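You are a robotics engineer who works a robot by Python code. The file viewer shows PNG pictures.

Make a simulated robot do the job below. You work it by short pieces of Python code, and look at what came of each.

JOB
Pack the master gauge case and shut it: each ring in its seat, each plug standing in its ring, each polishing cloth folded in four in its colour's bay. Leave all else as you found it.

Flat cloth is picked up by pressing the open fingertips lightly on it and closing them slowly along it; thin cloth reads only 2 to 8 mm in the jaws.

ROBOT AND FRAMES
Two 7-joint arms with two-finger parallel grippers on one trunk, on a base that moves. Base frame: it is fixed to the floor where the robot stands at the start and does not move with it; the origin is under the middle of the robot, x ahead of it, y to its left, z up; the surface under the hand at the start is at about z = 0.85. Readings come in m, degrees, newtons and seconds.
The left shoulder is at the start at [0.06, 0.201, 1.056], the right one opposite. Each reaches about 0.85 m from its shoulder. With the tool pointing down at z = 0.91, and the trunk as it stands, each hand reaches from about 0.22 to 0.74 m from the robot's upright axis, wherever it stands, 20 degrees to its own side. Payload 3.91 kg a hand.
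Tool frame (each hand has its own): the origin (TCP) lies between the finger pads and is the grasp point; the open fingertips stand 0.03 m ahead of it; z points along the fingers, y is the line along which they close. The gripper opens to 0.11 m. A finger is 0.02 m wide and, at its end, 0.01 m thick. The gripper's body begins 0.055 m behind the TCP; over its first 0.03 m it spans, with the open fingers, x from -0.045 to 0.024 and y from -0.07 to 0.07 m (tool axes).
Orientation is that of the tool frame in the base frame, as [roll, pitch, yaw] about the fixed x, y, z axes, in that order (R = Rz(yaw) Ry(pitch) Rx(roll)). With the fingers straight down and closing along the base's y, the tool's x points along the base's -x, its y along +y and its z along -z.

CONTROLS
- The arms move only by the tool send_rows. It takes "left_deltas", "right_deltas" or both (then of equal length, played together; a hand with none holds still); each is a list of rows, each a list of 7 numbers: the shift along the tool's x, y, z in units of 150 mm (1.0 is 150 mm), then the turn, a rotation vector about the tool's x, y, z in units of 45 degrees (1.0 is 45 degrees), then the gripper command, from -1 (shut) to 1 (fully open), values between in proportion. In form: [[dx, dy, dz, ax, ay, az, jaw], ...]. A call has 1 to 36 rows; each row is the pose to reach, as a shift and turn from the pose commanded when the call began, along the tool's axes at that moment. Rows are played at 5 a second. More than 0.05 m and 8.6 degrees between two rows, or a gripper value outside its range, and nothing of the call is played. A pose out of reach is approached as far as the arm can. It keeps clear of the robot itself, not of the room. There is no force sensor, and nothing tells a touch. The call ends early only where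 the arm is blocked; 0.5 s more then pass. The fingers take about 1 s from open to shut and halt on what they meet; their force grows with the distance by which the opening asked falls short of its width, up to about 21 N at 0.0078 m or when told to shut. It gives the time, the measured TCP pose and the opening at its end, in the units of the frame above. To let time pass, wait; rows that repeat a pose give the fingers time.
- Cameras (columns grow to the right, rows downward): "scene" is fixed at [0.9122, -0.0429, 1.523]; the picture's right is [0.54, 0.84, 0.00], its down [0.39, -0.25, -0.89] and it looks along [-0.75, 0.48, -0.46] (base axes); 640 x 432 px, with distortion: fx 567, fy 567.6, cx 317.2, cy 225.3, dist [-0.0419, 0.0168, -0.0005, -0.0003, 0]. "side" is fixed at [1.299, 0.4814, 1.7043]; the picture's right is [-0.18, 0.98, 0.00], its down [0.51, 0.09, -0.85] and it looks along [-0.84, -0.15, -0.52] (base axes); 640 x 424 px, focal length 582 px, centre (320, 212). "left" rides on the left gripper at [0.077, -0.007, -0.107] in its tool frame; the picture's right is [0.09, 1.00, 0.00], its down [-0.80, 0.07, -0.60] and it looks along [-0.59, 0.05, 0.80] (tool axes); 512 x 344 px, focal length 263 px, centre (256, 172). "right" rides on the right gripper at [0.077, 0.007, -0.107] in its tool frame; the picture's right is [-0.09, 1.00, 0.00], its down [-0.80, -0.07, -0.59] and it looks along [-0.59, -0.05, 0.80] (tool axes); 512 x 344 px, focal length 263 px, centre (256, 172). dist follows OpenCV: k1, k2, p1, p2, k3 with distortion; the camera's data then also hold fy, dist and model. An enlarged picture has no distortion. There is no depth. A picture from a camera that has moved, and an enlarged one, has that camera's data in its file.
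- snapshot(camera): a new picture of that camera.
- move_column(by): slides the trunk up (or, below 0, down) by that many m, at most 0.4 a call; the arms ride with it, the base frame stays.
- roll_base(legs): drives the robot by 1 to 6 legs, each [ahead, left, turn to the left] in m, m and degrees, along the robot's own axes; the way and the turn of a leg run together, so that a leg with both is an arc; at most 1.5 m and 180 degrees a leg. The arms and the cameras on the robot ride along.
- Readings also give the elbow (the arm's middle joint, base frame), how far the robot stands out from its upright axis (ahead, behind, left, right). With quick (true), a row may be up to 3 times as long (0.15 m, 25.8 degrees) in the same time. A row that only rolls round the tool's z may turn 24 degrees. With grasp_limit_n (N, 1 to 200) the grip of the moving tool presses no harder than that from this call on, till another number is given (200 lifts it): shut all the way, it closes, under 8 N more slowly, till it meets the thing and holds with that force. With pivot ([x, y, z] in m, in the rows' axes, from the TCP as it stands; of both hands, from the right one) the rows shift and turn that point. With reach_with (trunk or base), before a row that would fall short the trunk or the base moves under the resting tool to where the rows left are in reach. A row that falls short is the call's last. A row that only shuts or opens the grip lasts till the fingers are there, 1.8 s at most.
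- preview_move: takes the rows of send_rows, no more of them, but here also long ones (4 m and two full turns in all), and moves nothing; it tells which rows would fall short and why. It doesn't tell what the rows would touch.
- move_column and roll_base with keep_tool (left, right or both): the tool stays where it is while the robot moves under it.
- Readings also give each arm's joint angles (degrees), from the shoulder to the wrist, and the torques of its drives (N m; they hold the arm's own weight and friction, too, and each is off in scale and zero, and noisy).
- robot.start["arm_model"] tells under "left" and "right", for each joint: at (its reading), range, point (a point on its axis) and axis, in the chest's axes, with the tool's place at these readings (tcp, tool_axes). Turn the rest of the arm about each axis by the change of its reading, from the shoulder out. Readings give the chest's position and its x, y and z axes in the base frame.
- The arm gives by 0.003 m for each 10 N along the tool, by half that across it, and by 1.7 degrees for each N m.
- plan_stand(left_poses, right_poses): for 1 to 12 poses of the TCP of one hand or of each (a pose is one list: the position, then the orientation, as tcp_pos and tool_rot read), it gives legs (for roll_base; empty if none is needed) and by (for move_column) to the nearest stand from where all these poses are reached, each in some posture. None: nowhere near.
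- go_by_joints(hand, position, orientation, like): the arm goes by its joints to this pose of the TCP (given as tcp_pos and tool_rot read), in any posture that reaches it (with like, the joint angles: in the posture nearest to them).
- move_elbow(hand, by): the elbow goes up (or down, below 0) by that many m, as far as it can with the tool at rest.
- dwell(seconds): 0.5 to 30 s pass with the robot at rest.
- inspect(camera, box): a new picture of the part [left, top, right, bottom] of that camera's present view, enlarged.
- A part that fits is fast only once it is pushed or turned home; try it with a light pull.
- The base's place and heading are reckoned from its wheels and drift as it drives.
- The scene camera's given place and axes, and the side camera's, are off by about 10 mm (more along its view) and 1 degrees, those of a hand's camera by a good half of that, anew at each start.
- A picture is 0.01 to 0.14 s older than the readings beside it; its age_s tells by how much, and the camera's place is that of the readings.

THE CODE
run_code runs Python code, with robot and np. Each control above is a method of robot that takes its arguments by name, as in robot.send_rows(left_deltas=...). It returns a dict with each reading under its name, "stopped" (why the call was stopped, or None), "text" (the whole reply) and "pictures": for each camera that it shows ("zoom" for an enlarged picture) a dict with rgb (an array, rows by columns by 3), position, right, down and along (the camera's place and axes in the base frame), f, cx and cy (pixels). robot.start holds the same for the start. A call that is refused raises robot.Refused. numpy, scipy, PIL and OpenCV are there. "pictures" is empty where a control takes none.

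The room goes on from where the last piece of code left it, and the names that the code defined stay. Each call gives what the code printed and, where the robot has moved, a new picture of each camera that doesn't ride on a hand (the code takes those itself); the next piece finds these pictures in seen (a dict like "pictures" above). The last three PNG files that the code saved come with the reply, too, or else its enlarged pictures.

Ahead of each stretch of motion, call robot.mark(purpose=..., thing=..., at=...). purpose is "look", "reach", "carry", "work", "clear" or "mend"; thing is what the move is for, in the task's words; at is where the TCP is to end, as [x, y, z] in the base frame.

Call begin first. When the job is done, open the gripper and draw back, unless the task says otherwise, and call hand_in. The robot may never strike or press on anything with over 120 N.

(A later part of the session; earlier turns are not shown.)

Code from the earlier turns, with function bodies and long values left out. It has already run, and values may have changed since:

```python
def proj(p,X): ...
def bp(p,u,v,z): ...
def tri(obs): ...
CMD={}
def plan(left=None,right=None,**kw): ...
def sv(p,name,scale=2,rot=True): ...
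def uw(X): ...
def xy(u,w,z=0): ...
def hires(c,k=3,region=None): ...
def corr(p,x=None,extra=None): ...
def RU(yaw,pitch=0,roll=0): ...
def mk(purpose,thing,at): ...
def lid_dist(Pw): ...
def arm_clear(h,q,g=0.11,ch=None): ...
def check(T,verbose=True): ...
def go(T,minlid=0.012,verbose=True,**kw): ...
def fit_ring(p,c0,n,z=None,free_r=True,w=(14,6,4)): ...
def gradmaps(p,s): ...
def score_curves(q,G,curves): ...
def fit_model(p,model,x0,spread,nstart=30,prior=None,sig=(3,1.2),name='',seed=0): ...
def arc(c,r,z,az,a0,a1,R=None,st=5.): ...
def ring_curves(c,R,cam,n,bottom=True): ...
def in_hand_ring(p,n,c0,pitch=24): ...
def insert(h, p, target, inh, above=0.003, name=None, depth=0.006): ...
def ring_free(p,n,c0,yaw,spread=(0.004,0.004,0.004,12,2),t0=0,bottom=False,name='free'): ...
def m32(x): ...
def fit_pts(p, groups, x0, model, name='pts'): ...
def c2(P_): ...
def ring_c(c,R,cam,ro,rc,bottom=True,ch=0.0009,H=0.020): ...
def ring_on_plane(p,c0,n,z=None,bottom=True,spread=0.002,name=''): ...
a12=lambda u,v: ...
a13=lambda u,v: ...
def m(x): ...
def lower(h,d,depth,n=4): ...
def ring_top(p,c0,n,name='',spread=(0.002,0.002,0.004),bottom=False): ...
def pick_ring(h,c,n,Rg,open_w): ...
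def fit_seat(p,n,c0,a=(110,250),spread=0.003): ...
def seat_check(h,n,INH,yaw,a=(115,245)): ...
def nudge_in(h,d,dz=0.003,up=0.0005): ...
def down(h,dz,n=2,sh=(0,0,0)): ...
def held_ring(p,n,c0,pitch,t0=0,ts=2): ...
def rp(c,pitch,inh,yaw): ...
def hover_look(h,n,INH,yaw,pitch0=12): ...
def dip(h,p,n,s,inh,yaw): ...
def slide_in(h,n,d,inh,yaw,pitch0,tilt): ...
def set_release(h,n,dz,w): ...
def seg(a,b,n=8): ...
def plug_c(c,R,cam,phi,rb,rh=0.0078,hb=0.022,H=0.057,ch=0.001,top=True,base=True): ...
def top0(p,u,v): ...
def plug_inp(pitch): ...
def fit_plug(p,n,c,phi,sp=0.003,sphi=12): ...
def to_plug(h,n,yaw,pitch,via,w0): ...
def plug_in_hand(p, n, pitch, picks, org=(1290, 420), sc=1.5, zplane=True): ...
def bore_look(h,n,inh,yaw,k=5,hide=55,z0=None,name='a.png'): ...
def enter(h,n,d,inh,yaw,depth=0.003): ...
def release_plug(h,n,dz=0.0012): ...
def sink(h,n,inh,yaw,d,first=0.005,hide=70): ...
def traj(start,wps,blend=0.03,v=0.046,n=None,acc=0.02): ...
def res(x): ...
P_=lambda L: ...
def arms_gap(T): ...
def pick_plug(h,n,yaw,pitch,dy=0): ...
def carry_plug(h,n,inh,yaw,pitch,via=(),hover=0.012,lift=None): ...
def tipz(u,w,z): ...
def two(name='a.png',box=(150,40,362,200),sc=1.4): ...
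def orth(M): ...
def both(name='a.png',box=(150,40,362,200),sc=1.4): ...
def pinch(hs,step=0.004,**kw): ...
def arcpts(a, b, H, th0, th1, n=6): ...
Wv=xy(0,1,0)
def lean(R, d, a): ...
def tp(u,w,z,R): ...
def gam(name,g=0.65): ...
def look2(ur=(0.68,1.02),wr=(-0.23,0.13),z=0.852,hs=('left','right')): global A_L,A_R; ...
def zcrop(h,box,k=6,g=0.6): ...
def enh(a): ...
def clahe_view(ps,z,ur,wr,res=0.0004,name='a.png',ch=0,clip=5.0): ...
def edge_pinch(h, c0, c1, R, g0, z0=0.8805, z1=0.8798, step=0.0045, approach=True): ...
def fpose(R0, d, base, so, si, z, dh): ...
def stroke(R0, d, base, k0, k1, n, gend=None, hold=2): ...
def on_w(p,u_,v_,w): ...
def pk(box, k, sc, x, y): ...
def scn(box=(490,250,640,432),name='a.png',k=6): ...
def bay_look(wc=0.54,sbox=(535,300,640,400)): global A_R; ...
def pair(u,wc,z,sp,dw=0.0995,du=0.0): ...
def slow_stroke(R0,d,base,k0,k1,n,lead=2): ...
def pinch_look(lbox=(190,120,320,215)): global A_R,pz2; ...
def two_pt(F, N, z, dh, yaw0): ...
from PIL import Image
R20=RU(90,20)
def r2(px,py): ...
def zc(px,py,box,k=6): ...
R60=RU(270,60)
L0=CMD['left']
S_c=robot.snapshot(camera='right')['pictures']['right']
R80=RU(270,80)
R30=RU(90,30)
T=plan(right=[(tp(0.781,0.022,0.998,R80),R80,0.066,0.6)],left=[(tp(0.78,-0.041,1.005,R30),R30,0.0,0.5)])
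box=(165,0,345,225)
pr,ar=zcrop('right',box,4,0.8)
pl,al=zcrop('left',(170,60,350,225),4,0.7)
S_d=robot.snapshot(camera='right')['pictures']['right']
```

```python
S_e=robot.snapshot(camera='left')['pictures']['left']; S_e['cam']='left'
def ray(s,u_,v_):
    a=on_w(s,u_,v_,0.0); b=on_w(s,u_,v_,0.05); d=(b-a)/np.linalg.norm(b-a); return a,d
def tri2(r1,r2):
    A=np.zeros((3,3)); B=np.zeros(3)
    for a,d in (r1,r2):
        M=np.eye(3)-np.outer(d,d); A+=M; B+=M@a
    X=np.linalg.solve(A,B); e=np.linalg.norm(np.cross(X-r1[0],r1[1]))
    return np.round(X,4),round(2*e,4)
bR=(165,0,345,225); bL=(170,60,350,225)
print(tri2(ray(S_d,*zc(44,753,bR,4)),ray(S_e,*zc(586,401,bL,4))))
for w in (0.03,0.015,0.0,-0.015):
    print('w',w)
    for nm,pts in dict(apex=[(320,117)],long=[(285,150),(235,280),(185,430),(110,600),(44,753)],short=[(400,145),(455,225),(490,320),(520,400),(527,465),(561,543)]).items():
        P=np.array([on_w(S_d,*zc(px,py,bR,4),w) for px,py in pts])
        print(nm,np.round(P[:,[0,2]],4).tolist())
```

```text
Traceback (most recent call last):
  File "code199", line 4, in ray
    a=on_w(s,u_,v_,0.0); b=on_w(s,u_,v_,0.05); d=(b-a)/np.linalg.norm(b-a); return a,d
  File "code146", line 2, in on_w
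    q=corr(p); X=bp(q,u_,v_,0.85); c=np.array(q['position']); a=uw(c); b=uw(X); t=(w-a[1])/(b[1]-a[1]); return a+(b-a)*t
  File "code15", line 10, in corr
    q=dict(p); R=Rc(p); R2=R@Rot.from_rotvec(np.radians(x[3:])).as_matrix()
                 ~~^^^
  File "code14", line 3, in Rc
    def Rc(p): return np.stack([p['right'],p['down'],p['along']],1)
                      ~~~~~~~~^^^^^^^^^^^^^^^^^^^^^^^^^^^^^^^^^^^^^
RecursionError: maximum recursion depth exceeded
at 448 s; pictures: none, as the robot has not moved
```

```python
import dis, types
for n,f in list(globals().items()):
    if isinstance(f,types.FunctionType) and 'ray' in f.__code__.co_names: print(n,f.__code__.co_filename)
dis.dis(bp)
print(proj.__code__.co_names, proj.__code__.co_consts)
dis.dis(tri)
```

```text
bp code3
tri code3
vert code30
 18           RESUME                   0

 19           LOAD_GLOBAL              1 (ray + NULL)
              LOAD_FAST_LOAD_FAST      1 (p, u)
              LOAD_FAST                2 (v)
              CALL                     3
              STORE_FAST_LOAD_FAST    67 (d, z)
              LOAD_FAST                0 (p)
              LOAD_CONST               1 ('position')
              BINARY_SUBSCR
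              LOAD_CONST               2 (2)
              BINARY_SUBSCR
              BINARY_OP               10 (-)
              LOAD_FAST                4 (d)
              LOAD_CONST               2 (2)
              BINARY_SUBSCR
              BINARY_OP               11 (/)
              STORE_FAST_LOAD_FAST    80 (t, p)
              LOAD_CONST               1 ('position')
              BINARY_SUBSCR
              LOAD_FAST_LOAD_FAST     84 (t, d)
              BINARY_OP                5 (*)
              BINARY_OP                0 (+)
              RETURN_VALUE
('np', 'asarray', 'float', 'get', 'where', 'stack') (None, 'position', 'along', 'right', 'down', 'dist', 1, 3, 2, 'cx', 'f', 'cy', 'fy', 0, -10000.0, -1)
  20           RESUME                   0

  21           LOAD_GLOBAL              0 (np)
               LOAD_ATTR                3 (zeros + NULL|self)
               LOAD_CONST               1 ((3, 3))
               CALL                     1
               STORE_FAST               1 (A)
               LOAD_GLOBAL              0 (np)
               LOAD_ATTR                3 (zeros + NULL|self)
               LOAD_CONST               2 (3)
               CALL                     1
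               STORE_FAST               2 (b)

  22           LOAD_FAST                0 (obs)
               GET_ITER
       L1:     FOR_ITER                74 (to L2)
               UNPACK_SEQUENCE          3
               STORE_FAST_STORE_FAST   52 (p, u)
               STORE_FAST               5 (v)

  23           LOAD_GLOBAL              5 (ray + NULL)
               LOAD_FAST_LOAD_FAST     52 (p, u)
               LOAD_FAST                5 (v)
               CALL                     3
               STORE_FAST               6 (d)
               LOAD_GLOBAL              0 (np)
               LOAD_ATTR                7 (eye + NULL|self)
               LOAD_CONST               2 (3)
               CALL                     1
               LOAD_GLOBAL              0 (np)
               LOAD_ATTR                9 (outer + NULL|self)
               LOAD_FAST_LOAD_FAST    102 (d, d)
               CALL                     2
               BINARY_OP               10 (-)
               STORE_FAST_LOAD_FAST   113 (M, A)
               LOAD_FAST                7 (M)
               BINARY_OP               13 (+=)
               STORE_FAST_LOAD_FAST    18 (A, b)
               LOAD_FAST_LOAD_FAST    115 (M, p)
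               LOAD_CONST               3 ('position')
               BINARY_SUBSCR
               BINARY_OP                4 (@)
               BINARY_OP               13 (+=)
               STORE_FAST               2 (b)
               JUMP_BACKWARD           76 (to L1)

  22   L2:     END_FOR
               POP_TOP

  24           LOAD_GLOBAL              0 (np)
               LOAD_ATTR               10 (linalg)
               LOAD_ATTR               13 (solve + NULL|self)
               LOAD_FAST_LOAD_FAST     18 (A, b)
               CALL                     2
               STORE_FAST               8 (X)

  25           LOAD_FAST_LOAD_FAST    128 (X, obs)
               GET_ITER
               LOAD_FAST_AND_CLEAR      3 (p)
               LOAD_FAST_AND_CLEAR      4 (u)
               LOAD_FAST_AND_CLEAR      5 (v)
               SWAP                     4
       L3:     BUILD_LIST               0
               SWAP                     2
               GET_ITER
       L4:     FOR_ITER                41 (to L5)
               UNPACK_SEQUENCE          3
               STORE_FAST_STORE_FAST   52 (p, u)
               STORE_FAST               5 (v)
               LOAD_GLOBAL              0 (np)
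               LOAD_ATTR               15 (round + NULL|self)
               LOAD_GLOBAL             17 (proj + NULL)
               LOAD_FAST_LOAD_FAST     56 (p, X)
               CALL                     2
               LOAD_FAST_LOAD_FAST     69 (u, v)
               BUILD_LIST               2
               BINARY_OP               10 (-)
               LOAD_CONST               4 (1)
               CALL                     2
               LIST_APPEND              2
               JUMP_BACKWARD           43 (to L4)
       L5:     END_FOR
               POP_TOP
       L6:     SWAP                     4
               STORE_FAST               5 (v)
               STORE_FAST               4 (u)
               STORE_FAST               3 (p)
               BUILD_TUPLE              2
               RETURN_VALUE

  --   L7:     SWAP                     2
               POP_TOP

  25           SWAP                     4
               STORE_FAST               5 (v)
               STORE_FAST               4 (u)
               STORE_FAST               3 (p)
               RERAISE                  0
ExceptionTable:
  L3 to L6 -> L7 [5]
at 448 s; pictures: none, as the robot has not moved
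```

```python
import cv2
def ray(p,u,v):
    x=(u-p['cx'])/p['f']; y=(v-p['cy'])/p.get('fy',p['f'])
    if p.get('dist') is not None:
        K=np.array([[p['f'],0,p['cx']],[0,p.get('fy',p['f']),p['cy']],[0,0,1.]])
        x,y=cv2.undistortPoints(np.array([[[u,v]]],float),K,np.array(p['dist'],float))[0,0]
    d=np.array(p['right'])*x+np.array(p['down'])*y+np.array(p['along'])
    return d/np.linalg.norm(d)
q=corr(S_d); print(proj(q,np.array(q['position'])+0.3*ray(q,100,50)))
q=robot.snapshot(camera='scene')['pictures']['scene']; print(proj(q,np.array(q['position'])+0.3*ray(q,600,400)))
def tri_uw(*obs):
    X,e=tri([(corr(p),u,v) for p,(u,v) in obs]); return np.round(uw(X),4),e
bR=(165,0,345,225); bL=(170,60,350,225)
print(tri_uw((S_d,zc(44,753,bR,4)),(S_e,zc(586,401,bL,4))))
for w in (0.03,0.015,0.0,-0.015):
    print('w',w)
    for nm,pts in dict(apex=[(320,117)],long=[(285,150),(235,280),(185,430),(110,600),(44,753)],short=[(400,145),(455,225),(490,320),(520,400),(527,465),(561,543)]).items():
        P=np.array([on_w(S_d,*zc(px,py,bR,4),w) for px,py in pts])
        print(nm,np.round(P[:,[0,2]],4).tolist())
```

```text
[100.01537422  49.98200619]
[599.99388888 400.02401644]
(array([0.8262, 0.0231, 0.9487]), [array([-1.2, -0.7]), array([-0.6,  0.4])])
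w 0.03
apex [[0.7875, 1.0311]]
long [[0.7931, 1.0258], [0.8012, 1.0056], [0.8085, 0.985], [0.8178, 0.9649], [0.825, 0.949]]
short [[0.776, 1.0254], [0.7696, 1.0116], [0.7666, 0.9968], [0.7643, 0.9853], [0.7648, 0.9767], [0.7621, 0.9668]]
w 0.015
apex [[0.787, 1.0404]]
long [[0.7932, 1.0345], [0.8022, 1.012], [0.8103, 0.9892], [0.8207, 0.9668], [0.8287, 0.9492]]
short [[0.7743, 1.034], [0.7671, 1.0187], [0.7639, 1.0023], [0.7613, 0.9895], [0.7618, 0.98], [0.7588, 0.9689]]
w 0.0
apex [[0.7866, 1.0496]]
long [[0.7934, 1.0432], [0.8033, 1.0185], [0.8122, 0.9933], [0.8236, 0.9687], [0.8324, 0.9493]]
short [[0.7725, 1.0426], [0.7647, 1.0258], [0.7611, 1.0077], [0.7582, 0.9937], [0.7588, 0.9832], [0.7555, 0.971]]
w -0.015
apex [[0.7861, 1.0589]]
long [[0.7935, 1.0519], [0.8043, 1.0249], [0.814, 0.9975], [0.8265, 0.9707], [0.8361, 0.9495]]
short [[0.7708, 1.0512], [0.7622, 1.0329], [0.7583, 1.0132], [0.7552, 0.9979], [0.7558, 0.9864], [0.7523, 0.9731]]
at 448 s; pictures: none, as the robot has not moved
```

```python
T={'right':[(tp(0.785,0.02,0.999,R80),R80,0.074),(tp(0.786,0.010,0.998,R80),R80,0.074),(tp(0.786,-0.002,0.996,R80),R80,0.074),(tp(0.785,-0.011,0.9945,R80),R80,0.07),(tp(0.784,-0.014,0.994,R80),R80,0.055),(tp(0.783,-0.014,0.994,R80),R80,0.035),(tp(0.782,-0.014,0.994,R80),R80,0.015),(tp(0.781,-0.014,0.994,R80),R80,0.0),(tp(0.781,-0.014,0.994,R80),R80,0.0)]}
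print(arms_gap(T)); go(T,verbose=False)
pr,ar=zcrop('right',bR,4,0.8)
Image.fromarray(ar).save('b.png')
pl,al=zcrop('left',bL,4,0.7)
Image.fromarray(al).save('a.png')
```

```text
0.006874950612263093
t=450.4 stopped=None
 right pos [0.7186, 0.3067, 0.9989] rot [178.5, 80.0, 110.5] gap 0.0021 err_mm [ 0.3 -0.3 -0.3] 0.3deg q [39.1, 52.0, 44.6, 100.6, 33.7, 51.2, -120.6]
at 451 s; pictures: scene, side, b.png, a.png
```

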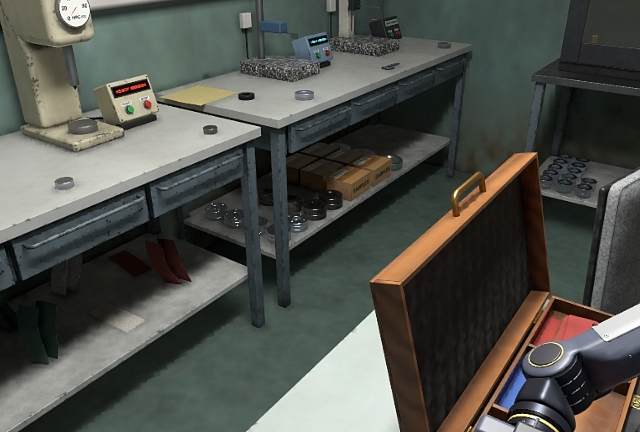

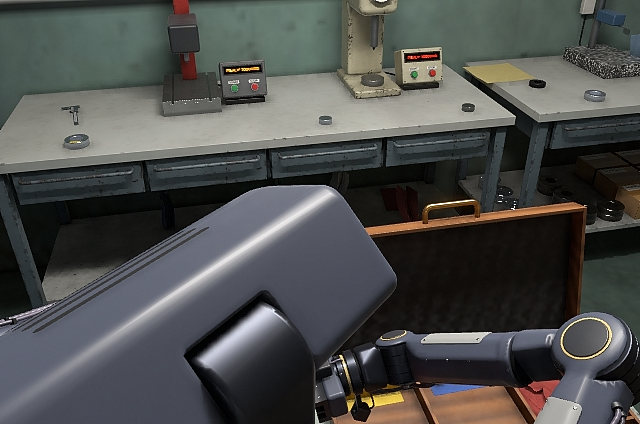

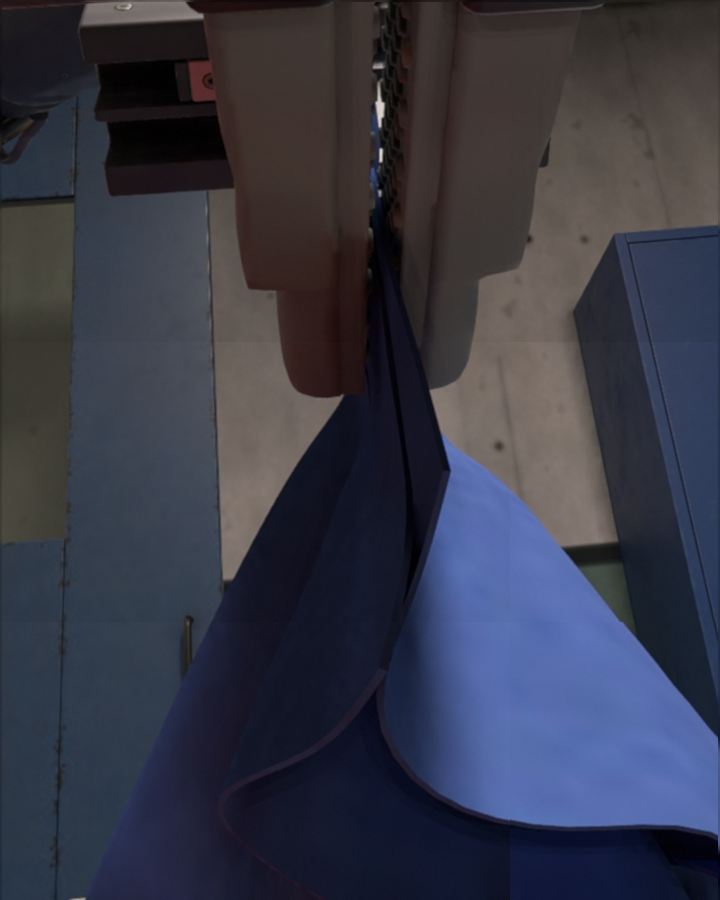

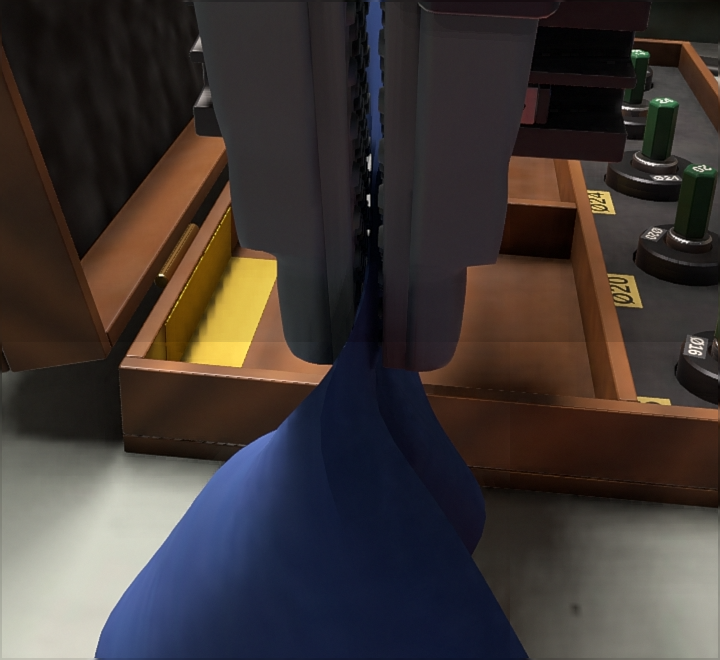

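```python
R50L=RU(90,50)
Lr=plan(left=[(tp(0.78,-0.065,1.035,R30),R30,0.06,0.6),(tp(0.79,-0.21,1.04,R50L),R50L,0.09)])['left']
Lr=[(CMD['left'][0],R30,0.03),(CMD['left'][0],R30,0.05),(CMD['left'][0],R30,0.06)]+list(Lr)
Rf=RU(180,14)
Rr=plan(right=[(tp(0.78,-0.02,1.06,RU(270,50)),RU(270,50),0.0,0.8),(tp(0.78,-0.01,1.125,RU(262,22)),RU(262,22),0.0,0.8),(tp(0.78,0.06,1.15,Rf),Rf,0.0,0.8)])['right']
Rr=[CMD['right']]*5+list(Rr)
n=max(len(Lr),len(Rr))
T={'left':Lr+[Lr[-1]]*(n-len(Lr)),'right':Rr+[Rr[-1]]*(n-len(Rr))}
print(len(Lr),len(Rr),arms_gap(T)); check(T)
print(arms_gap({h:T[h][7:] for h in T}))
```

```text
10 29 0.012572837399677256
left end q [ 55.  31.  58.  95.   4.  67. -92.] margins [ 74.  82.  89.  55. 145.  48.  80.] lid 0.177 elbow [ 1.08 -0.48  1.28] maxstep 12
right end q [-26.  18.   6.  82. -26.  79.  33.] margins [ 90.  66. 102.  51. 130.  36.  51.] lid 0.063 elbow [1.1  0.23 1.37] maxstep 8
29 rows: every row is in reach
0.14103890310575554
at 451 s; pictures: scene, side
```

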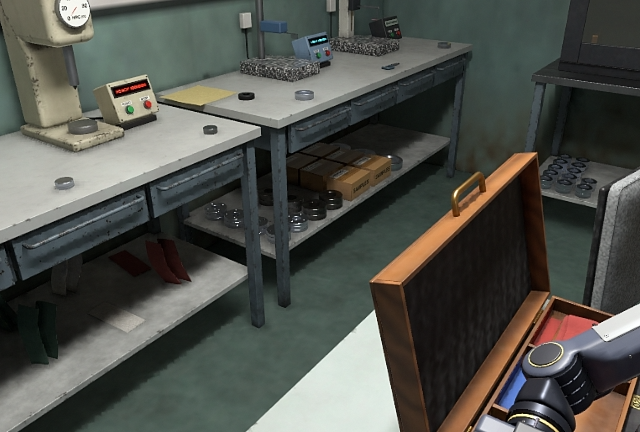

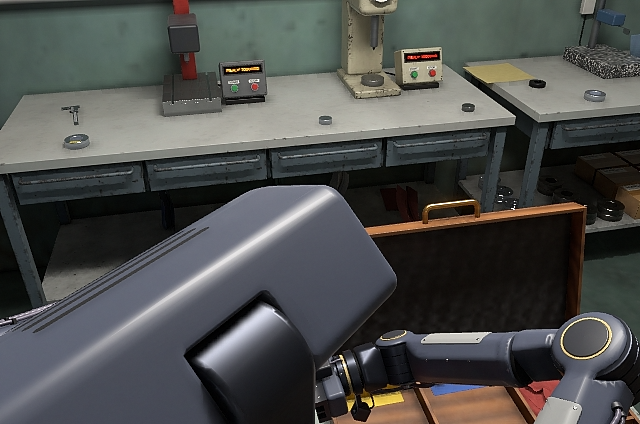

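```python
mk('carry','blue polishing cloth',tp(0.78,0.06,1.15,Rf))
go(T,verbose=False)
pl=hires('left',2); pr=hires('right',2)
sv(pl,'a.png',1); sv(pr,'b.png',1)
```

```text
t=458.5 stopped=None
 left pos [0.8193, 0.0783, 1.0586] rot [-180.0, 50.0, -68.0] gap 0.0897 err_mm [-0.5 -1.6 -0.7] 0.0deg q [55.4, 31.3, 58.7, 95.5, 3.8, 66.2, -91.3]
 right pos [0.7071, 0.3517, 1.1784] rot [-179.9, 14.0, 22.1] gap 0.0021 err_mm [-0.4  1.2 -0.7] 0.1deg q [-25.3, 17.3, 6.6, 83.0, -26.5, 78.8, 32.5]
at 459 s; pictures: scene, side, a.png, b.png
```

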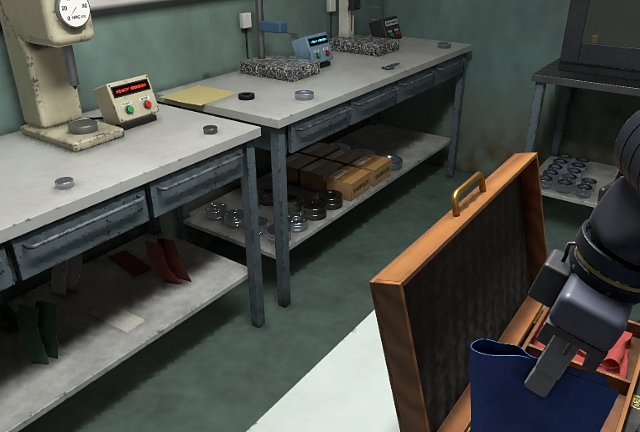

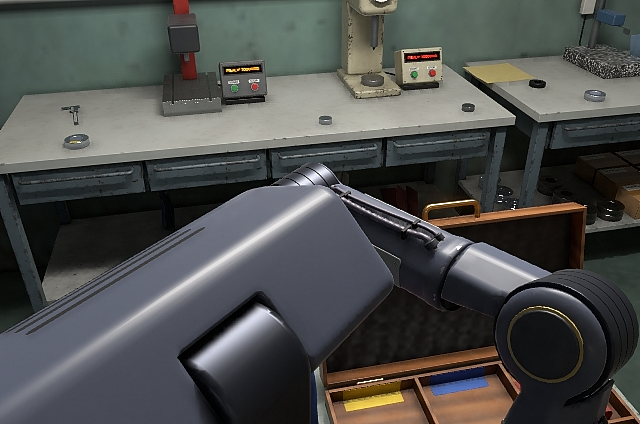

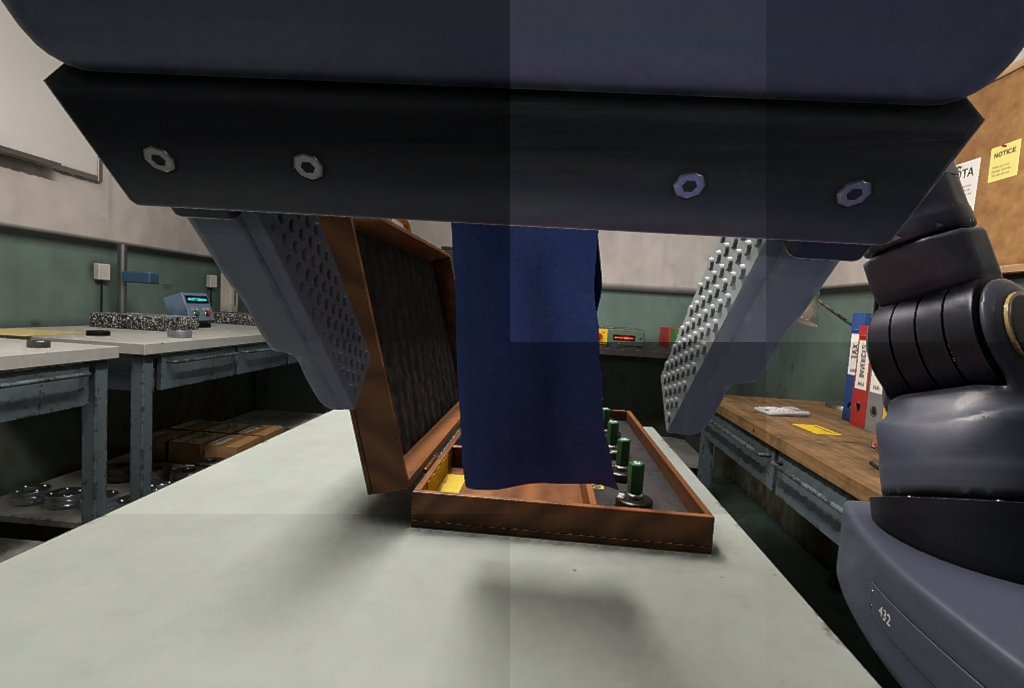

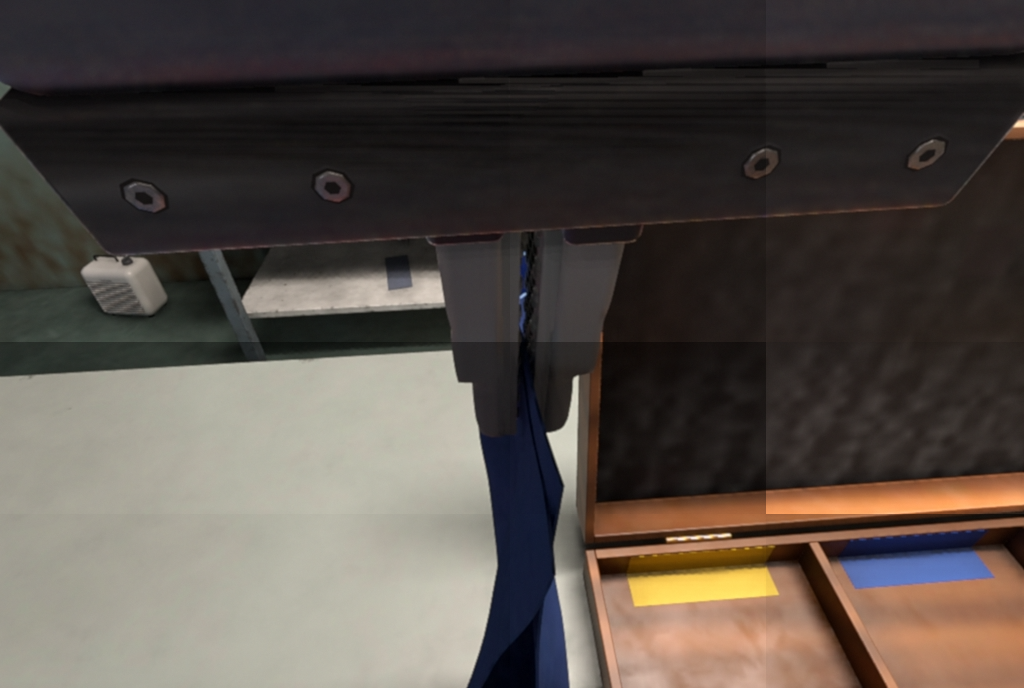

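```python
S_e=robot.snapshot(camera='left')['pictures']['left']; S_e['cam']='left'
bL=(185,85,305,235)
pl,al=zcrop('left',bL,6,0.55); Image.fromarray(al).save('a.png')
for w in (0.05,0.06,0.07):
    print(w,[np.round(on_w(S_e,*r2(px,py),w),4).tolist() for px,py in [(465,488),(540,483),(617,488),(452,225),(598,232)]])
bR=(195,0,305,135)
pr,ar=zcrop('right',bR,6,0.55); Image.fromarray(ar).save('b.png')
scn((440,300,640,432),'c.png',5)
```

```text
0.05 [[0.7445, 0.05, 0.9168], [0.8051, 0.05, 0.9259], [0.8669, 0.05, 0.9269], [0.7218, 0.05, 1.128], [0.8371, 0.05, 1.1287]]
0.06 [[0.7432, 0.06, 0.9133], [0.8053, 0.06, 0.9227], [0.8685, 0.06, 0.9236], [0.72, 0.06, 1.1295], [0.838, 0.06, 1.1303]]
0.07 [[0.742, 0.07, 0.9098], [0.8055, 0.07, 0.9194], [0.8702, 0.07, 0.9204], [0.7182, 0.07, 1.1311], [0.839, 0.07, 1.1319]]
at 459 s; pictures: a.png, b.png, c.png
```

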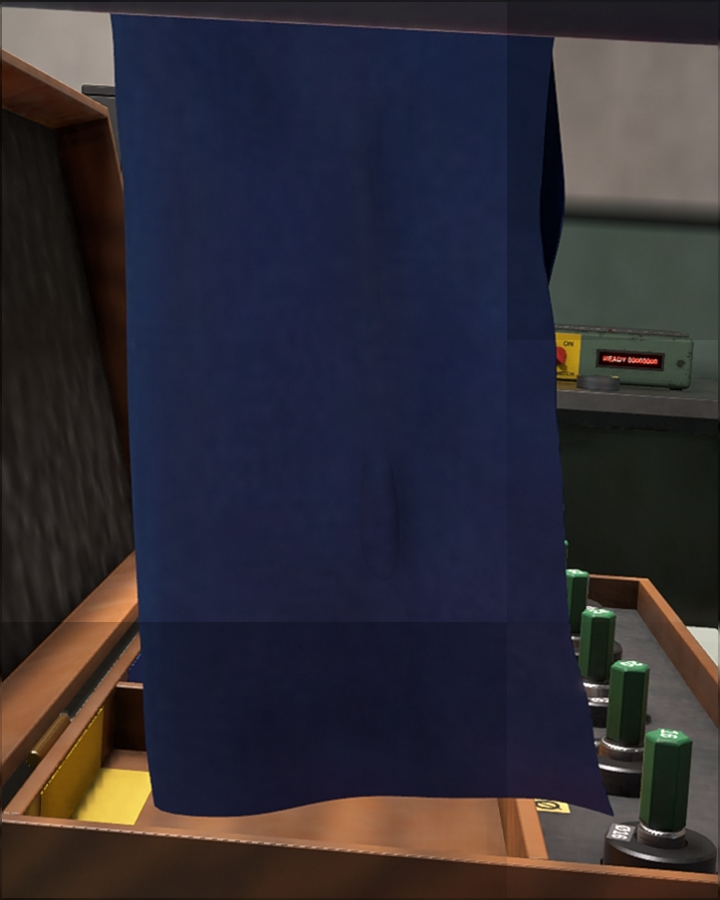

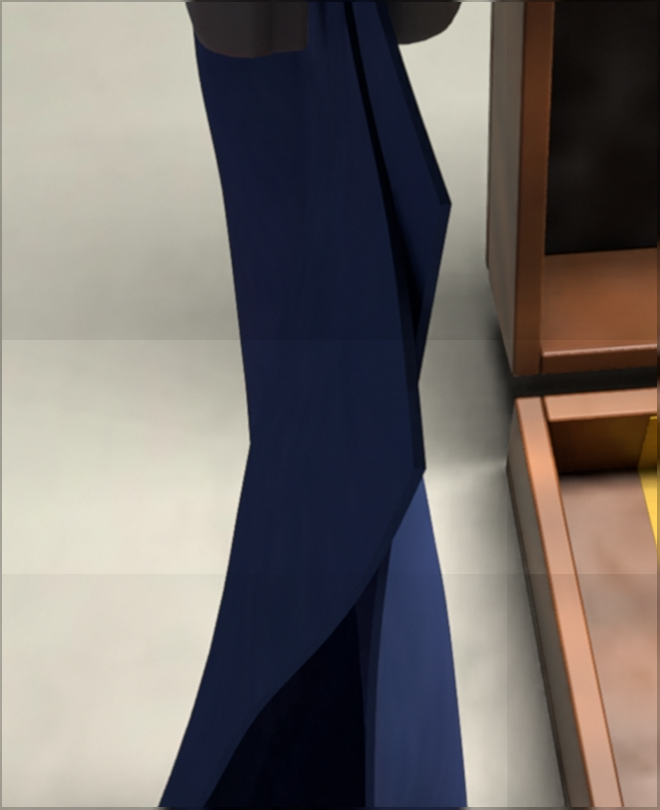

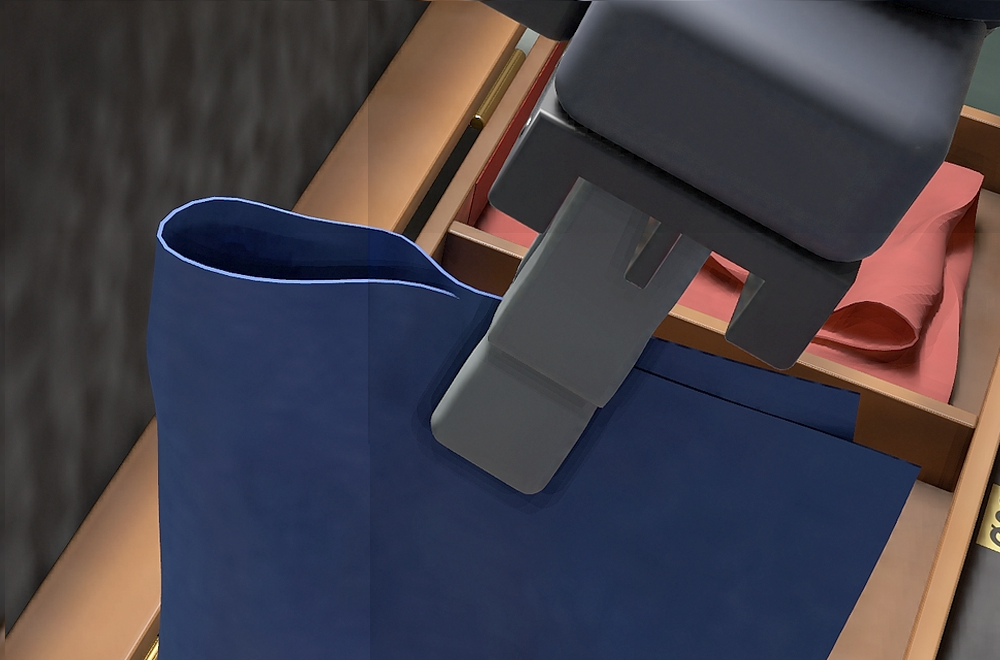

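```python
R21=RU(180,21)
mk('carry','blue polishing cloth',tp(0.773,0.43,0.96,R21))
T=plan(right=[(tp(0.775,0.13,1.14,R21),R21,0.0,0.8),(tp(0.773,0.22,1.105,R21),R21,0.0,0.7),(tp(0.773,0.30,1.055,R21),R21,0.0,0.6),(tp(0.773,0.378,1.027,R21),R21,0.0,0.5)])
go(T)
scn((470,290,640,432),'a.png',5)
pr=hires('right',2); sv(pr,'b.png',1)
z=robot.inspect(camera='side',box=[360,330,540,424])['pictures']['zoom']; Image.fromarray(z['rgb']).save('c.png')
```

```text
right end q [ 12.  11. -12.  94.  -8.  49. -24.] margins [105.  90. 135.  54. 136.  38. 140.] lid 0.125 elbow [1.13 0.28 1.36] maxstep 5
14 rows: every row is in reach
t=462.7 stopped=None
 right pos [0.5864, 0.6442, 1.055] rot [-179.8, 20.9, 21.8] gap 0.0021 err_mm [ 1.3  0.1 -0. ] 0.3deg q [11.8, 10.9, -11.8, 93.9, -8.7, 48.5, -23.6]
at 463 s; pictures: scene, side, a.png, b.png, c.png
```

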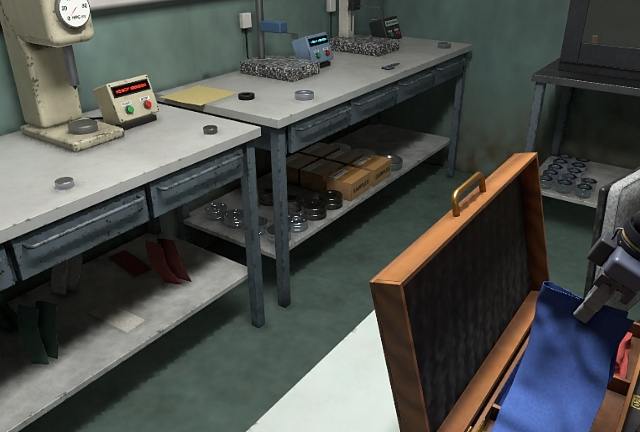

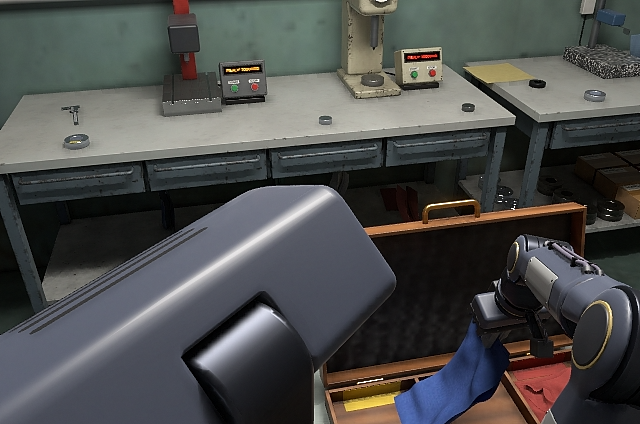

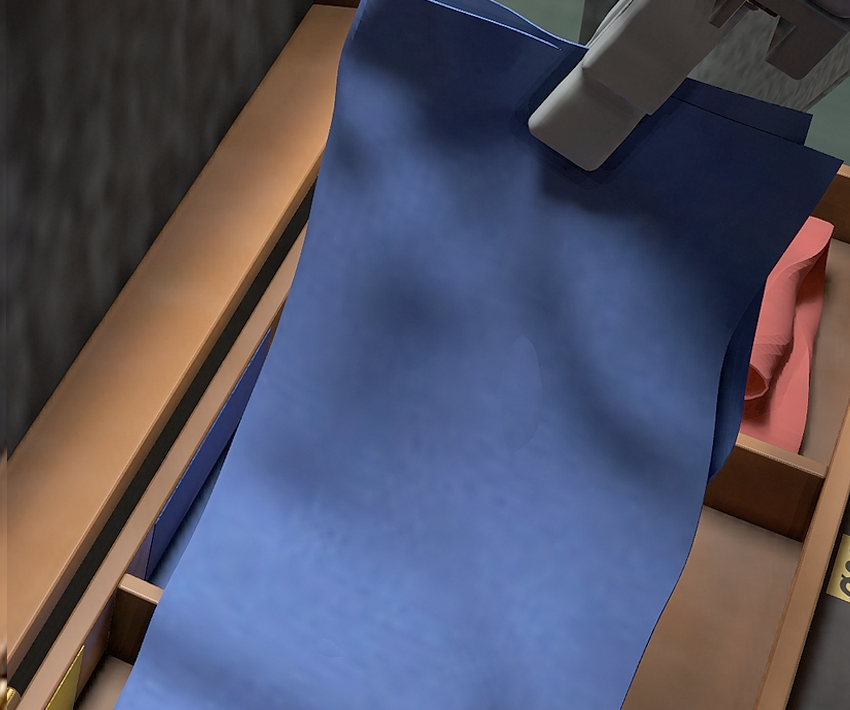

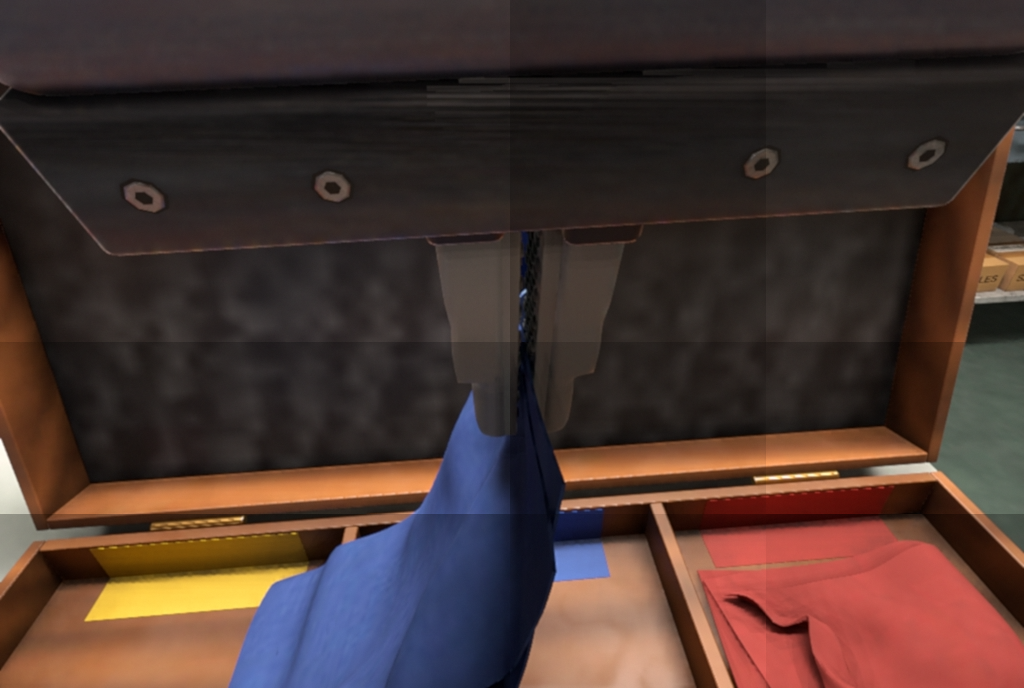

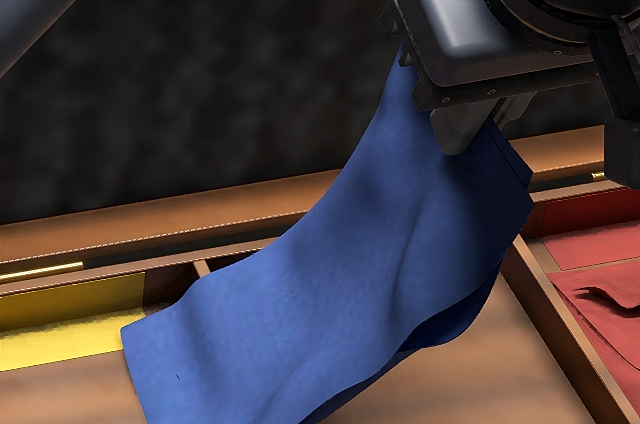

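```python
def bay3(sb=(470,290,640,432),db=[360,320,560,424]):
    scn(sb,'a.png',5)
    pr=hires('right',2); sv(pr,'b.png',1)
    z=robot.inspect(camera='side',box=db)['pictures']['zoom']; Image.fromarray(z['rgb']).save('c.png')
T=plan(right=[(tp(0.773,0.42,0.99,R21),R21,0.0,0.4),(tp(0.773,0.462,0.967,R21),R21,0.0,0.4)])
go(T,verbose=False); bay3()
```

```text
t=464.6 stopped=None
 right pos [0.5545, 0.7225, 0.9944] rot [-179.9, 20.9, 21.9] gap 0.0021 err_mm [ 0.9  0.5 -0.6] 0.2deg q [26.0, 20.5, -11.7, 86.9, 2.2, 44.7, -42.1]
at 465 s; pictures: scene, side, a.png, b.png, c.png
```

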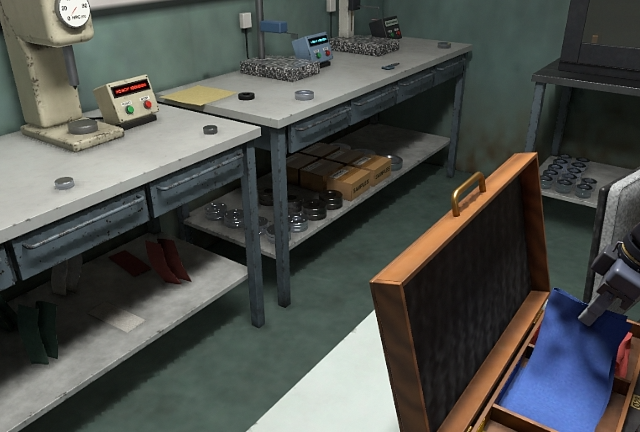

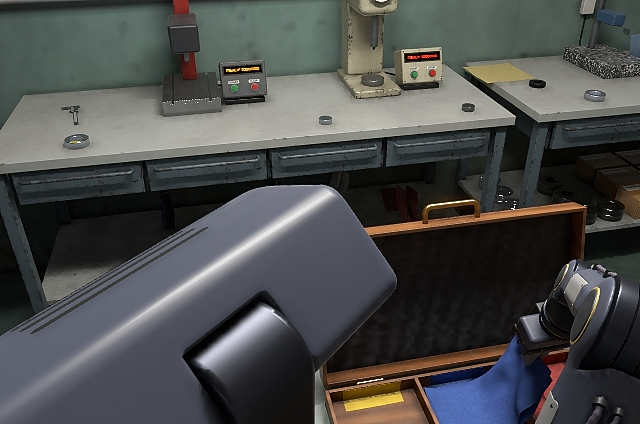

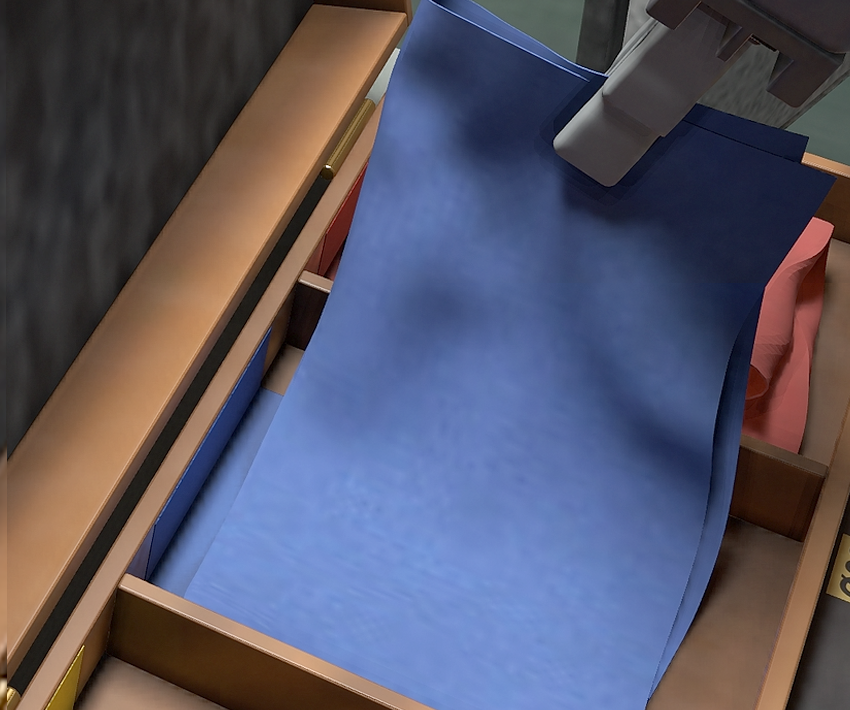

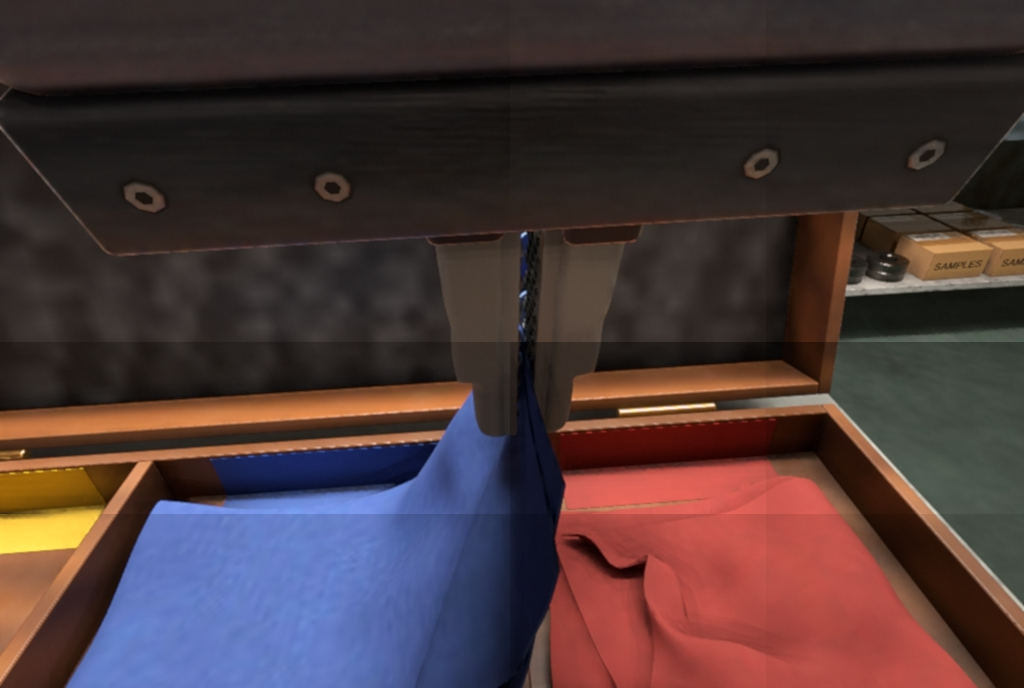

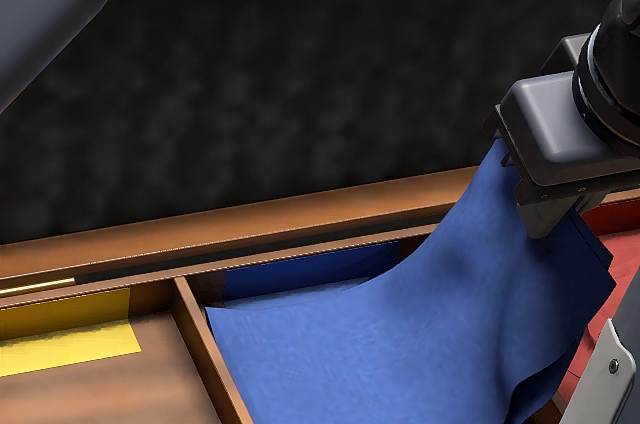

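```python
def RL(a): return lean(R21,Wv,a)
print(np.round(uw(xy(0,0,0)+RL(35)[:,2])-uw(xy(0,0,0)),3))
mk('work','blue polishing cloth',tp(0.773,0.322,0.881,RL(35)))
T=plan(right=[(tp(0.773,0.43,0.958,RL(5)),RL(5),0.0,0.45),(tp(0.773,0.387,0.944,RL(17)),RL(17),0.0,0.45),(tp(0.773,0.348,0.914,RL(28)),RL(28),0.0,0.45),(tp(0.773,0.324,0.882,RL(35)),RL(35),0.0,0.4)])
go(T); bay3()
```

```text
[-0.358  0.536 -0.765]
right end q [-42.  54. -64. 118. -59.   6.  50.] margins [ 87.  64.  83.  34. 104.  73. 122.] lid 0.090 elbow [0.99 0.06 1.31] maxstep 10
12 rows: every row is in reach
t=468.1 stopped=None
 right pos [0.6109, 0.5777, 0.9057] rot [-142.9, 16.8, 34.6] gap 0.0021 err_mm [-0.4 -1.4  0.8] 0.4deg q [-42.7, 54.4, -65.1, 117.7, -55.4, 5.1, 46.0]
at 468 s; pictures: scene, side, a.png, b.png, c.png
```

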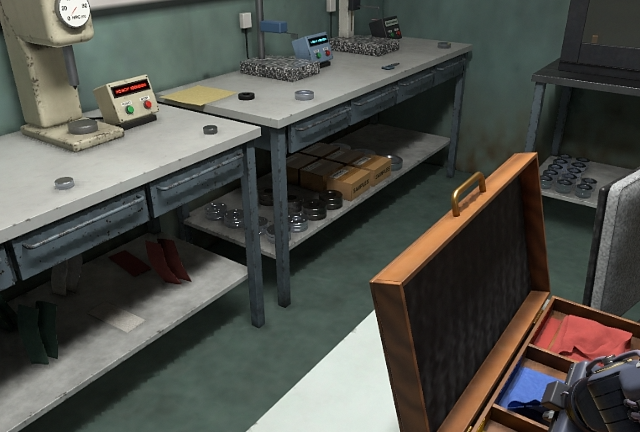

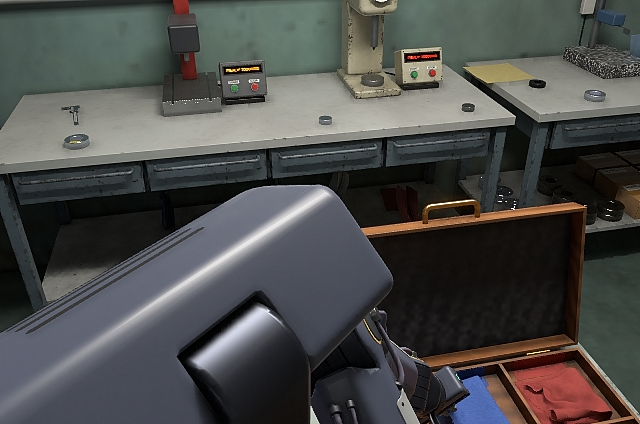

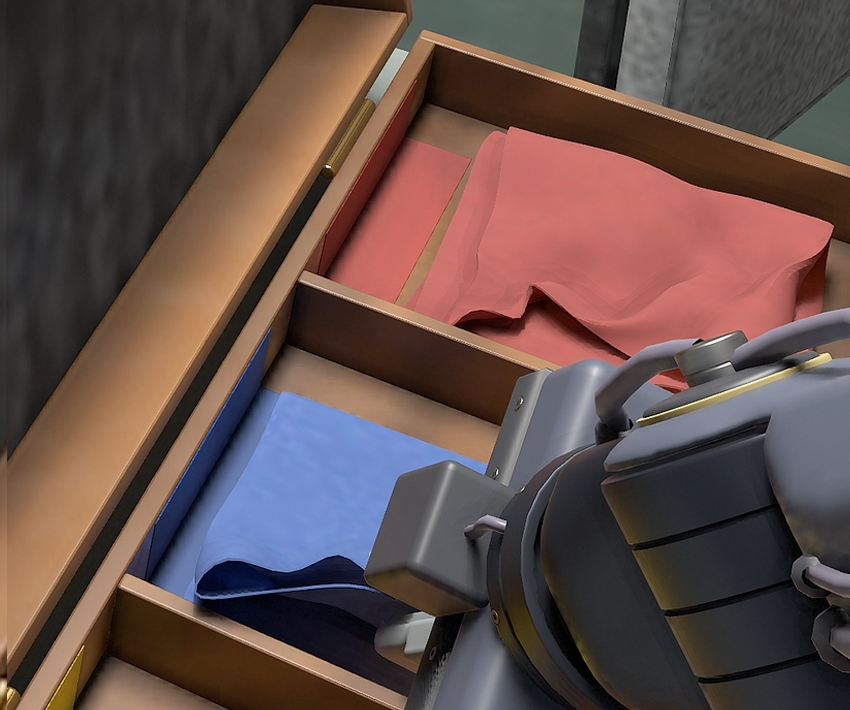

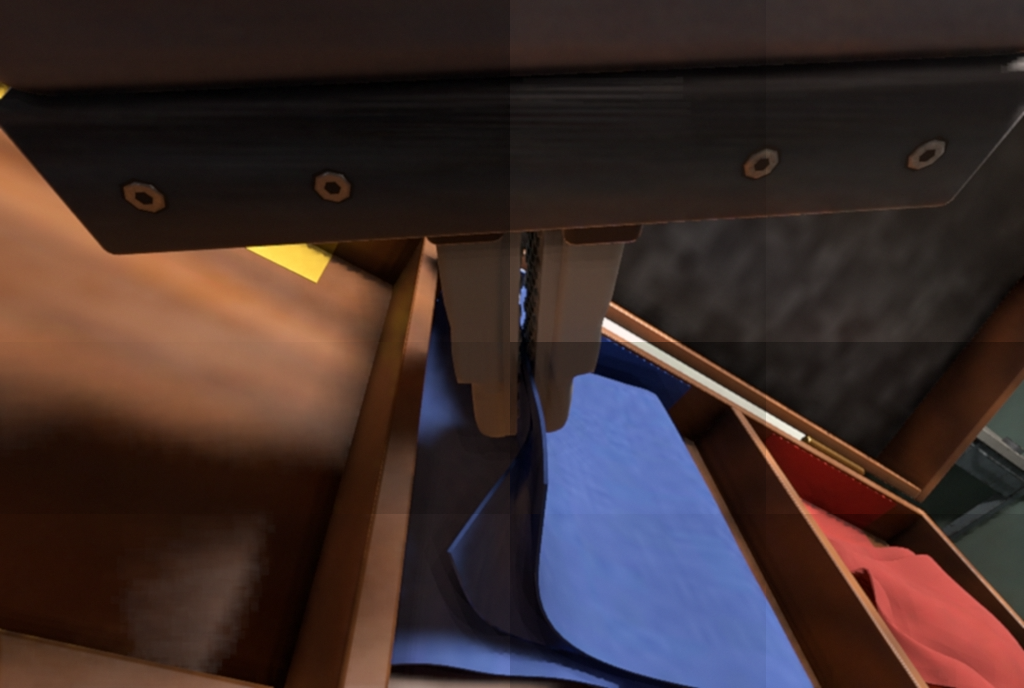

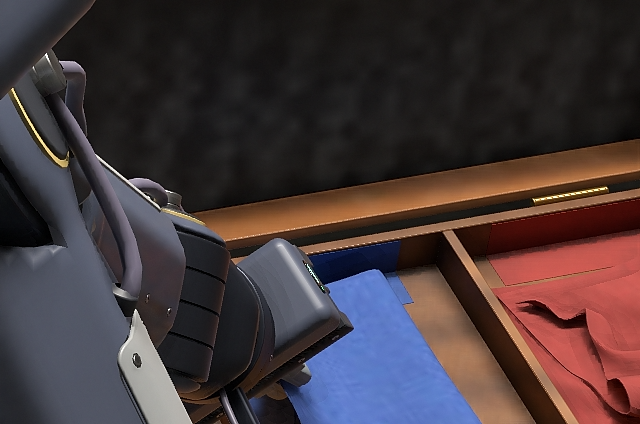

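```python
P0=CMD['right'][0]
ax=RL(35)[:,2]
mk('clear','blue polishing cloth',tp(0.80,0.27,1.0,RL(0)))
rows=[(P0+np.array([0,0,0.001]),RL(35),0.013),(P0+np.array([0,0,0.002]),RL(35),0.013),(P0+np.array([0,0,0.003]),RL(35),0.013)]
sv_=CMD['right']; CMD['right']=rows[-1]
rr=plan(right=[(P0+np.array([0,0,0.003])-0.035*ax,RL(35),0.013,0.3),(tp(0.795,0.28,0.955,RL(22)),RL(22),0.02,0.8),(tp(0.80,0.27,1.0,RU(180,8)),RU(180,8),0.07)])['right']
CMD['right']=sv_
T={'right':rows+list(rr)}
check(T)
```

```text
right end q [-21.  16. -34. 100. -11.  55.  -8.] margins [ 83.  64.  82.  32. 108.  60. 126.] lid 0.090 elbow [1.11 0.24 1.37] maxstep 11
13 rows: every row is in reach
at 468 s; pictures: scene, side
```

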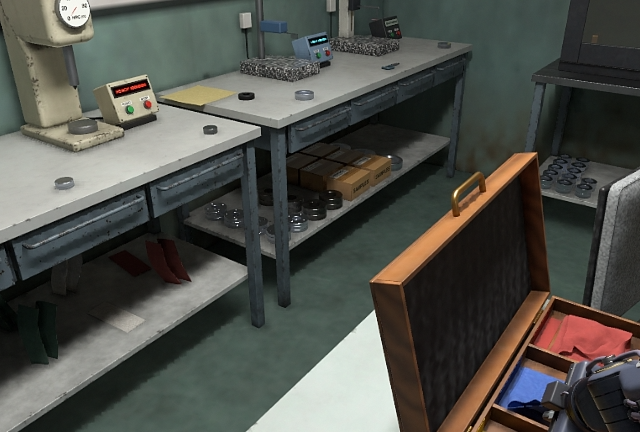

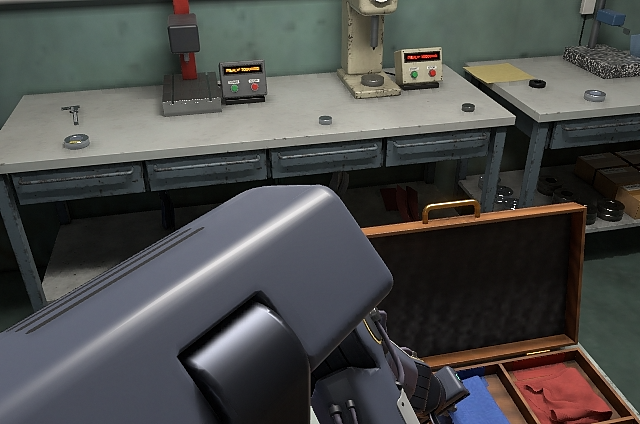

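```python
sv_=CMD['right']; CMD['right']=rows[-1]
rr=plan(right=[(P0+np.array([0,0,0.003])-0.035*ax,RL(35),0.013,0.3),(tp(0.803,0.28,0.955,RL(22)),RL(22),0.02,0.8),(tp(0.85,0.27,1.0,RU(180,0)),RU(180,0),0.09)])['right']
CMD['right']=sv_
T={'right':rows+list(rr)}
mk('clear','blue polishing cloth',T['right'][-1][0])
go(T); bay3()
```

```text
right end q [-26.  13. -38. 103. -13.  63.  -7.] margins [ 82.  64.  82.  31. 108.  52. 126.] lid 0.090 elbow [1.13 0.24 1.38] maxstep 12
13 rows: every row is in reach
t=471.1 stopped=None
 right pos [0.6876, 0.5686, 1.0305] rot [179.9, 0.2, 22.0] gap 0.0906 err_mm [ 0.6 -0.2  0.5] 0.2deg q [-27.6, 12.6, -39.9, 103.9, -12.9, 62.6, -7.1]
at 471 s; pictures: scene, side, a.png, b.png, c.png
```

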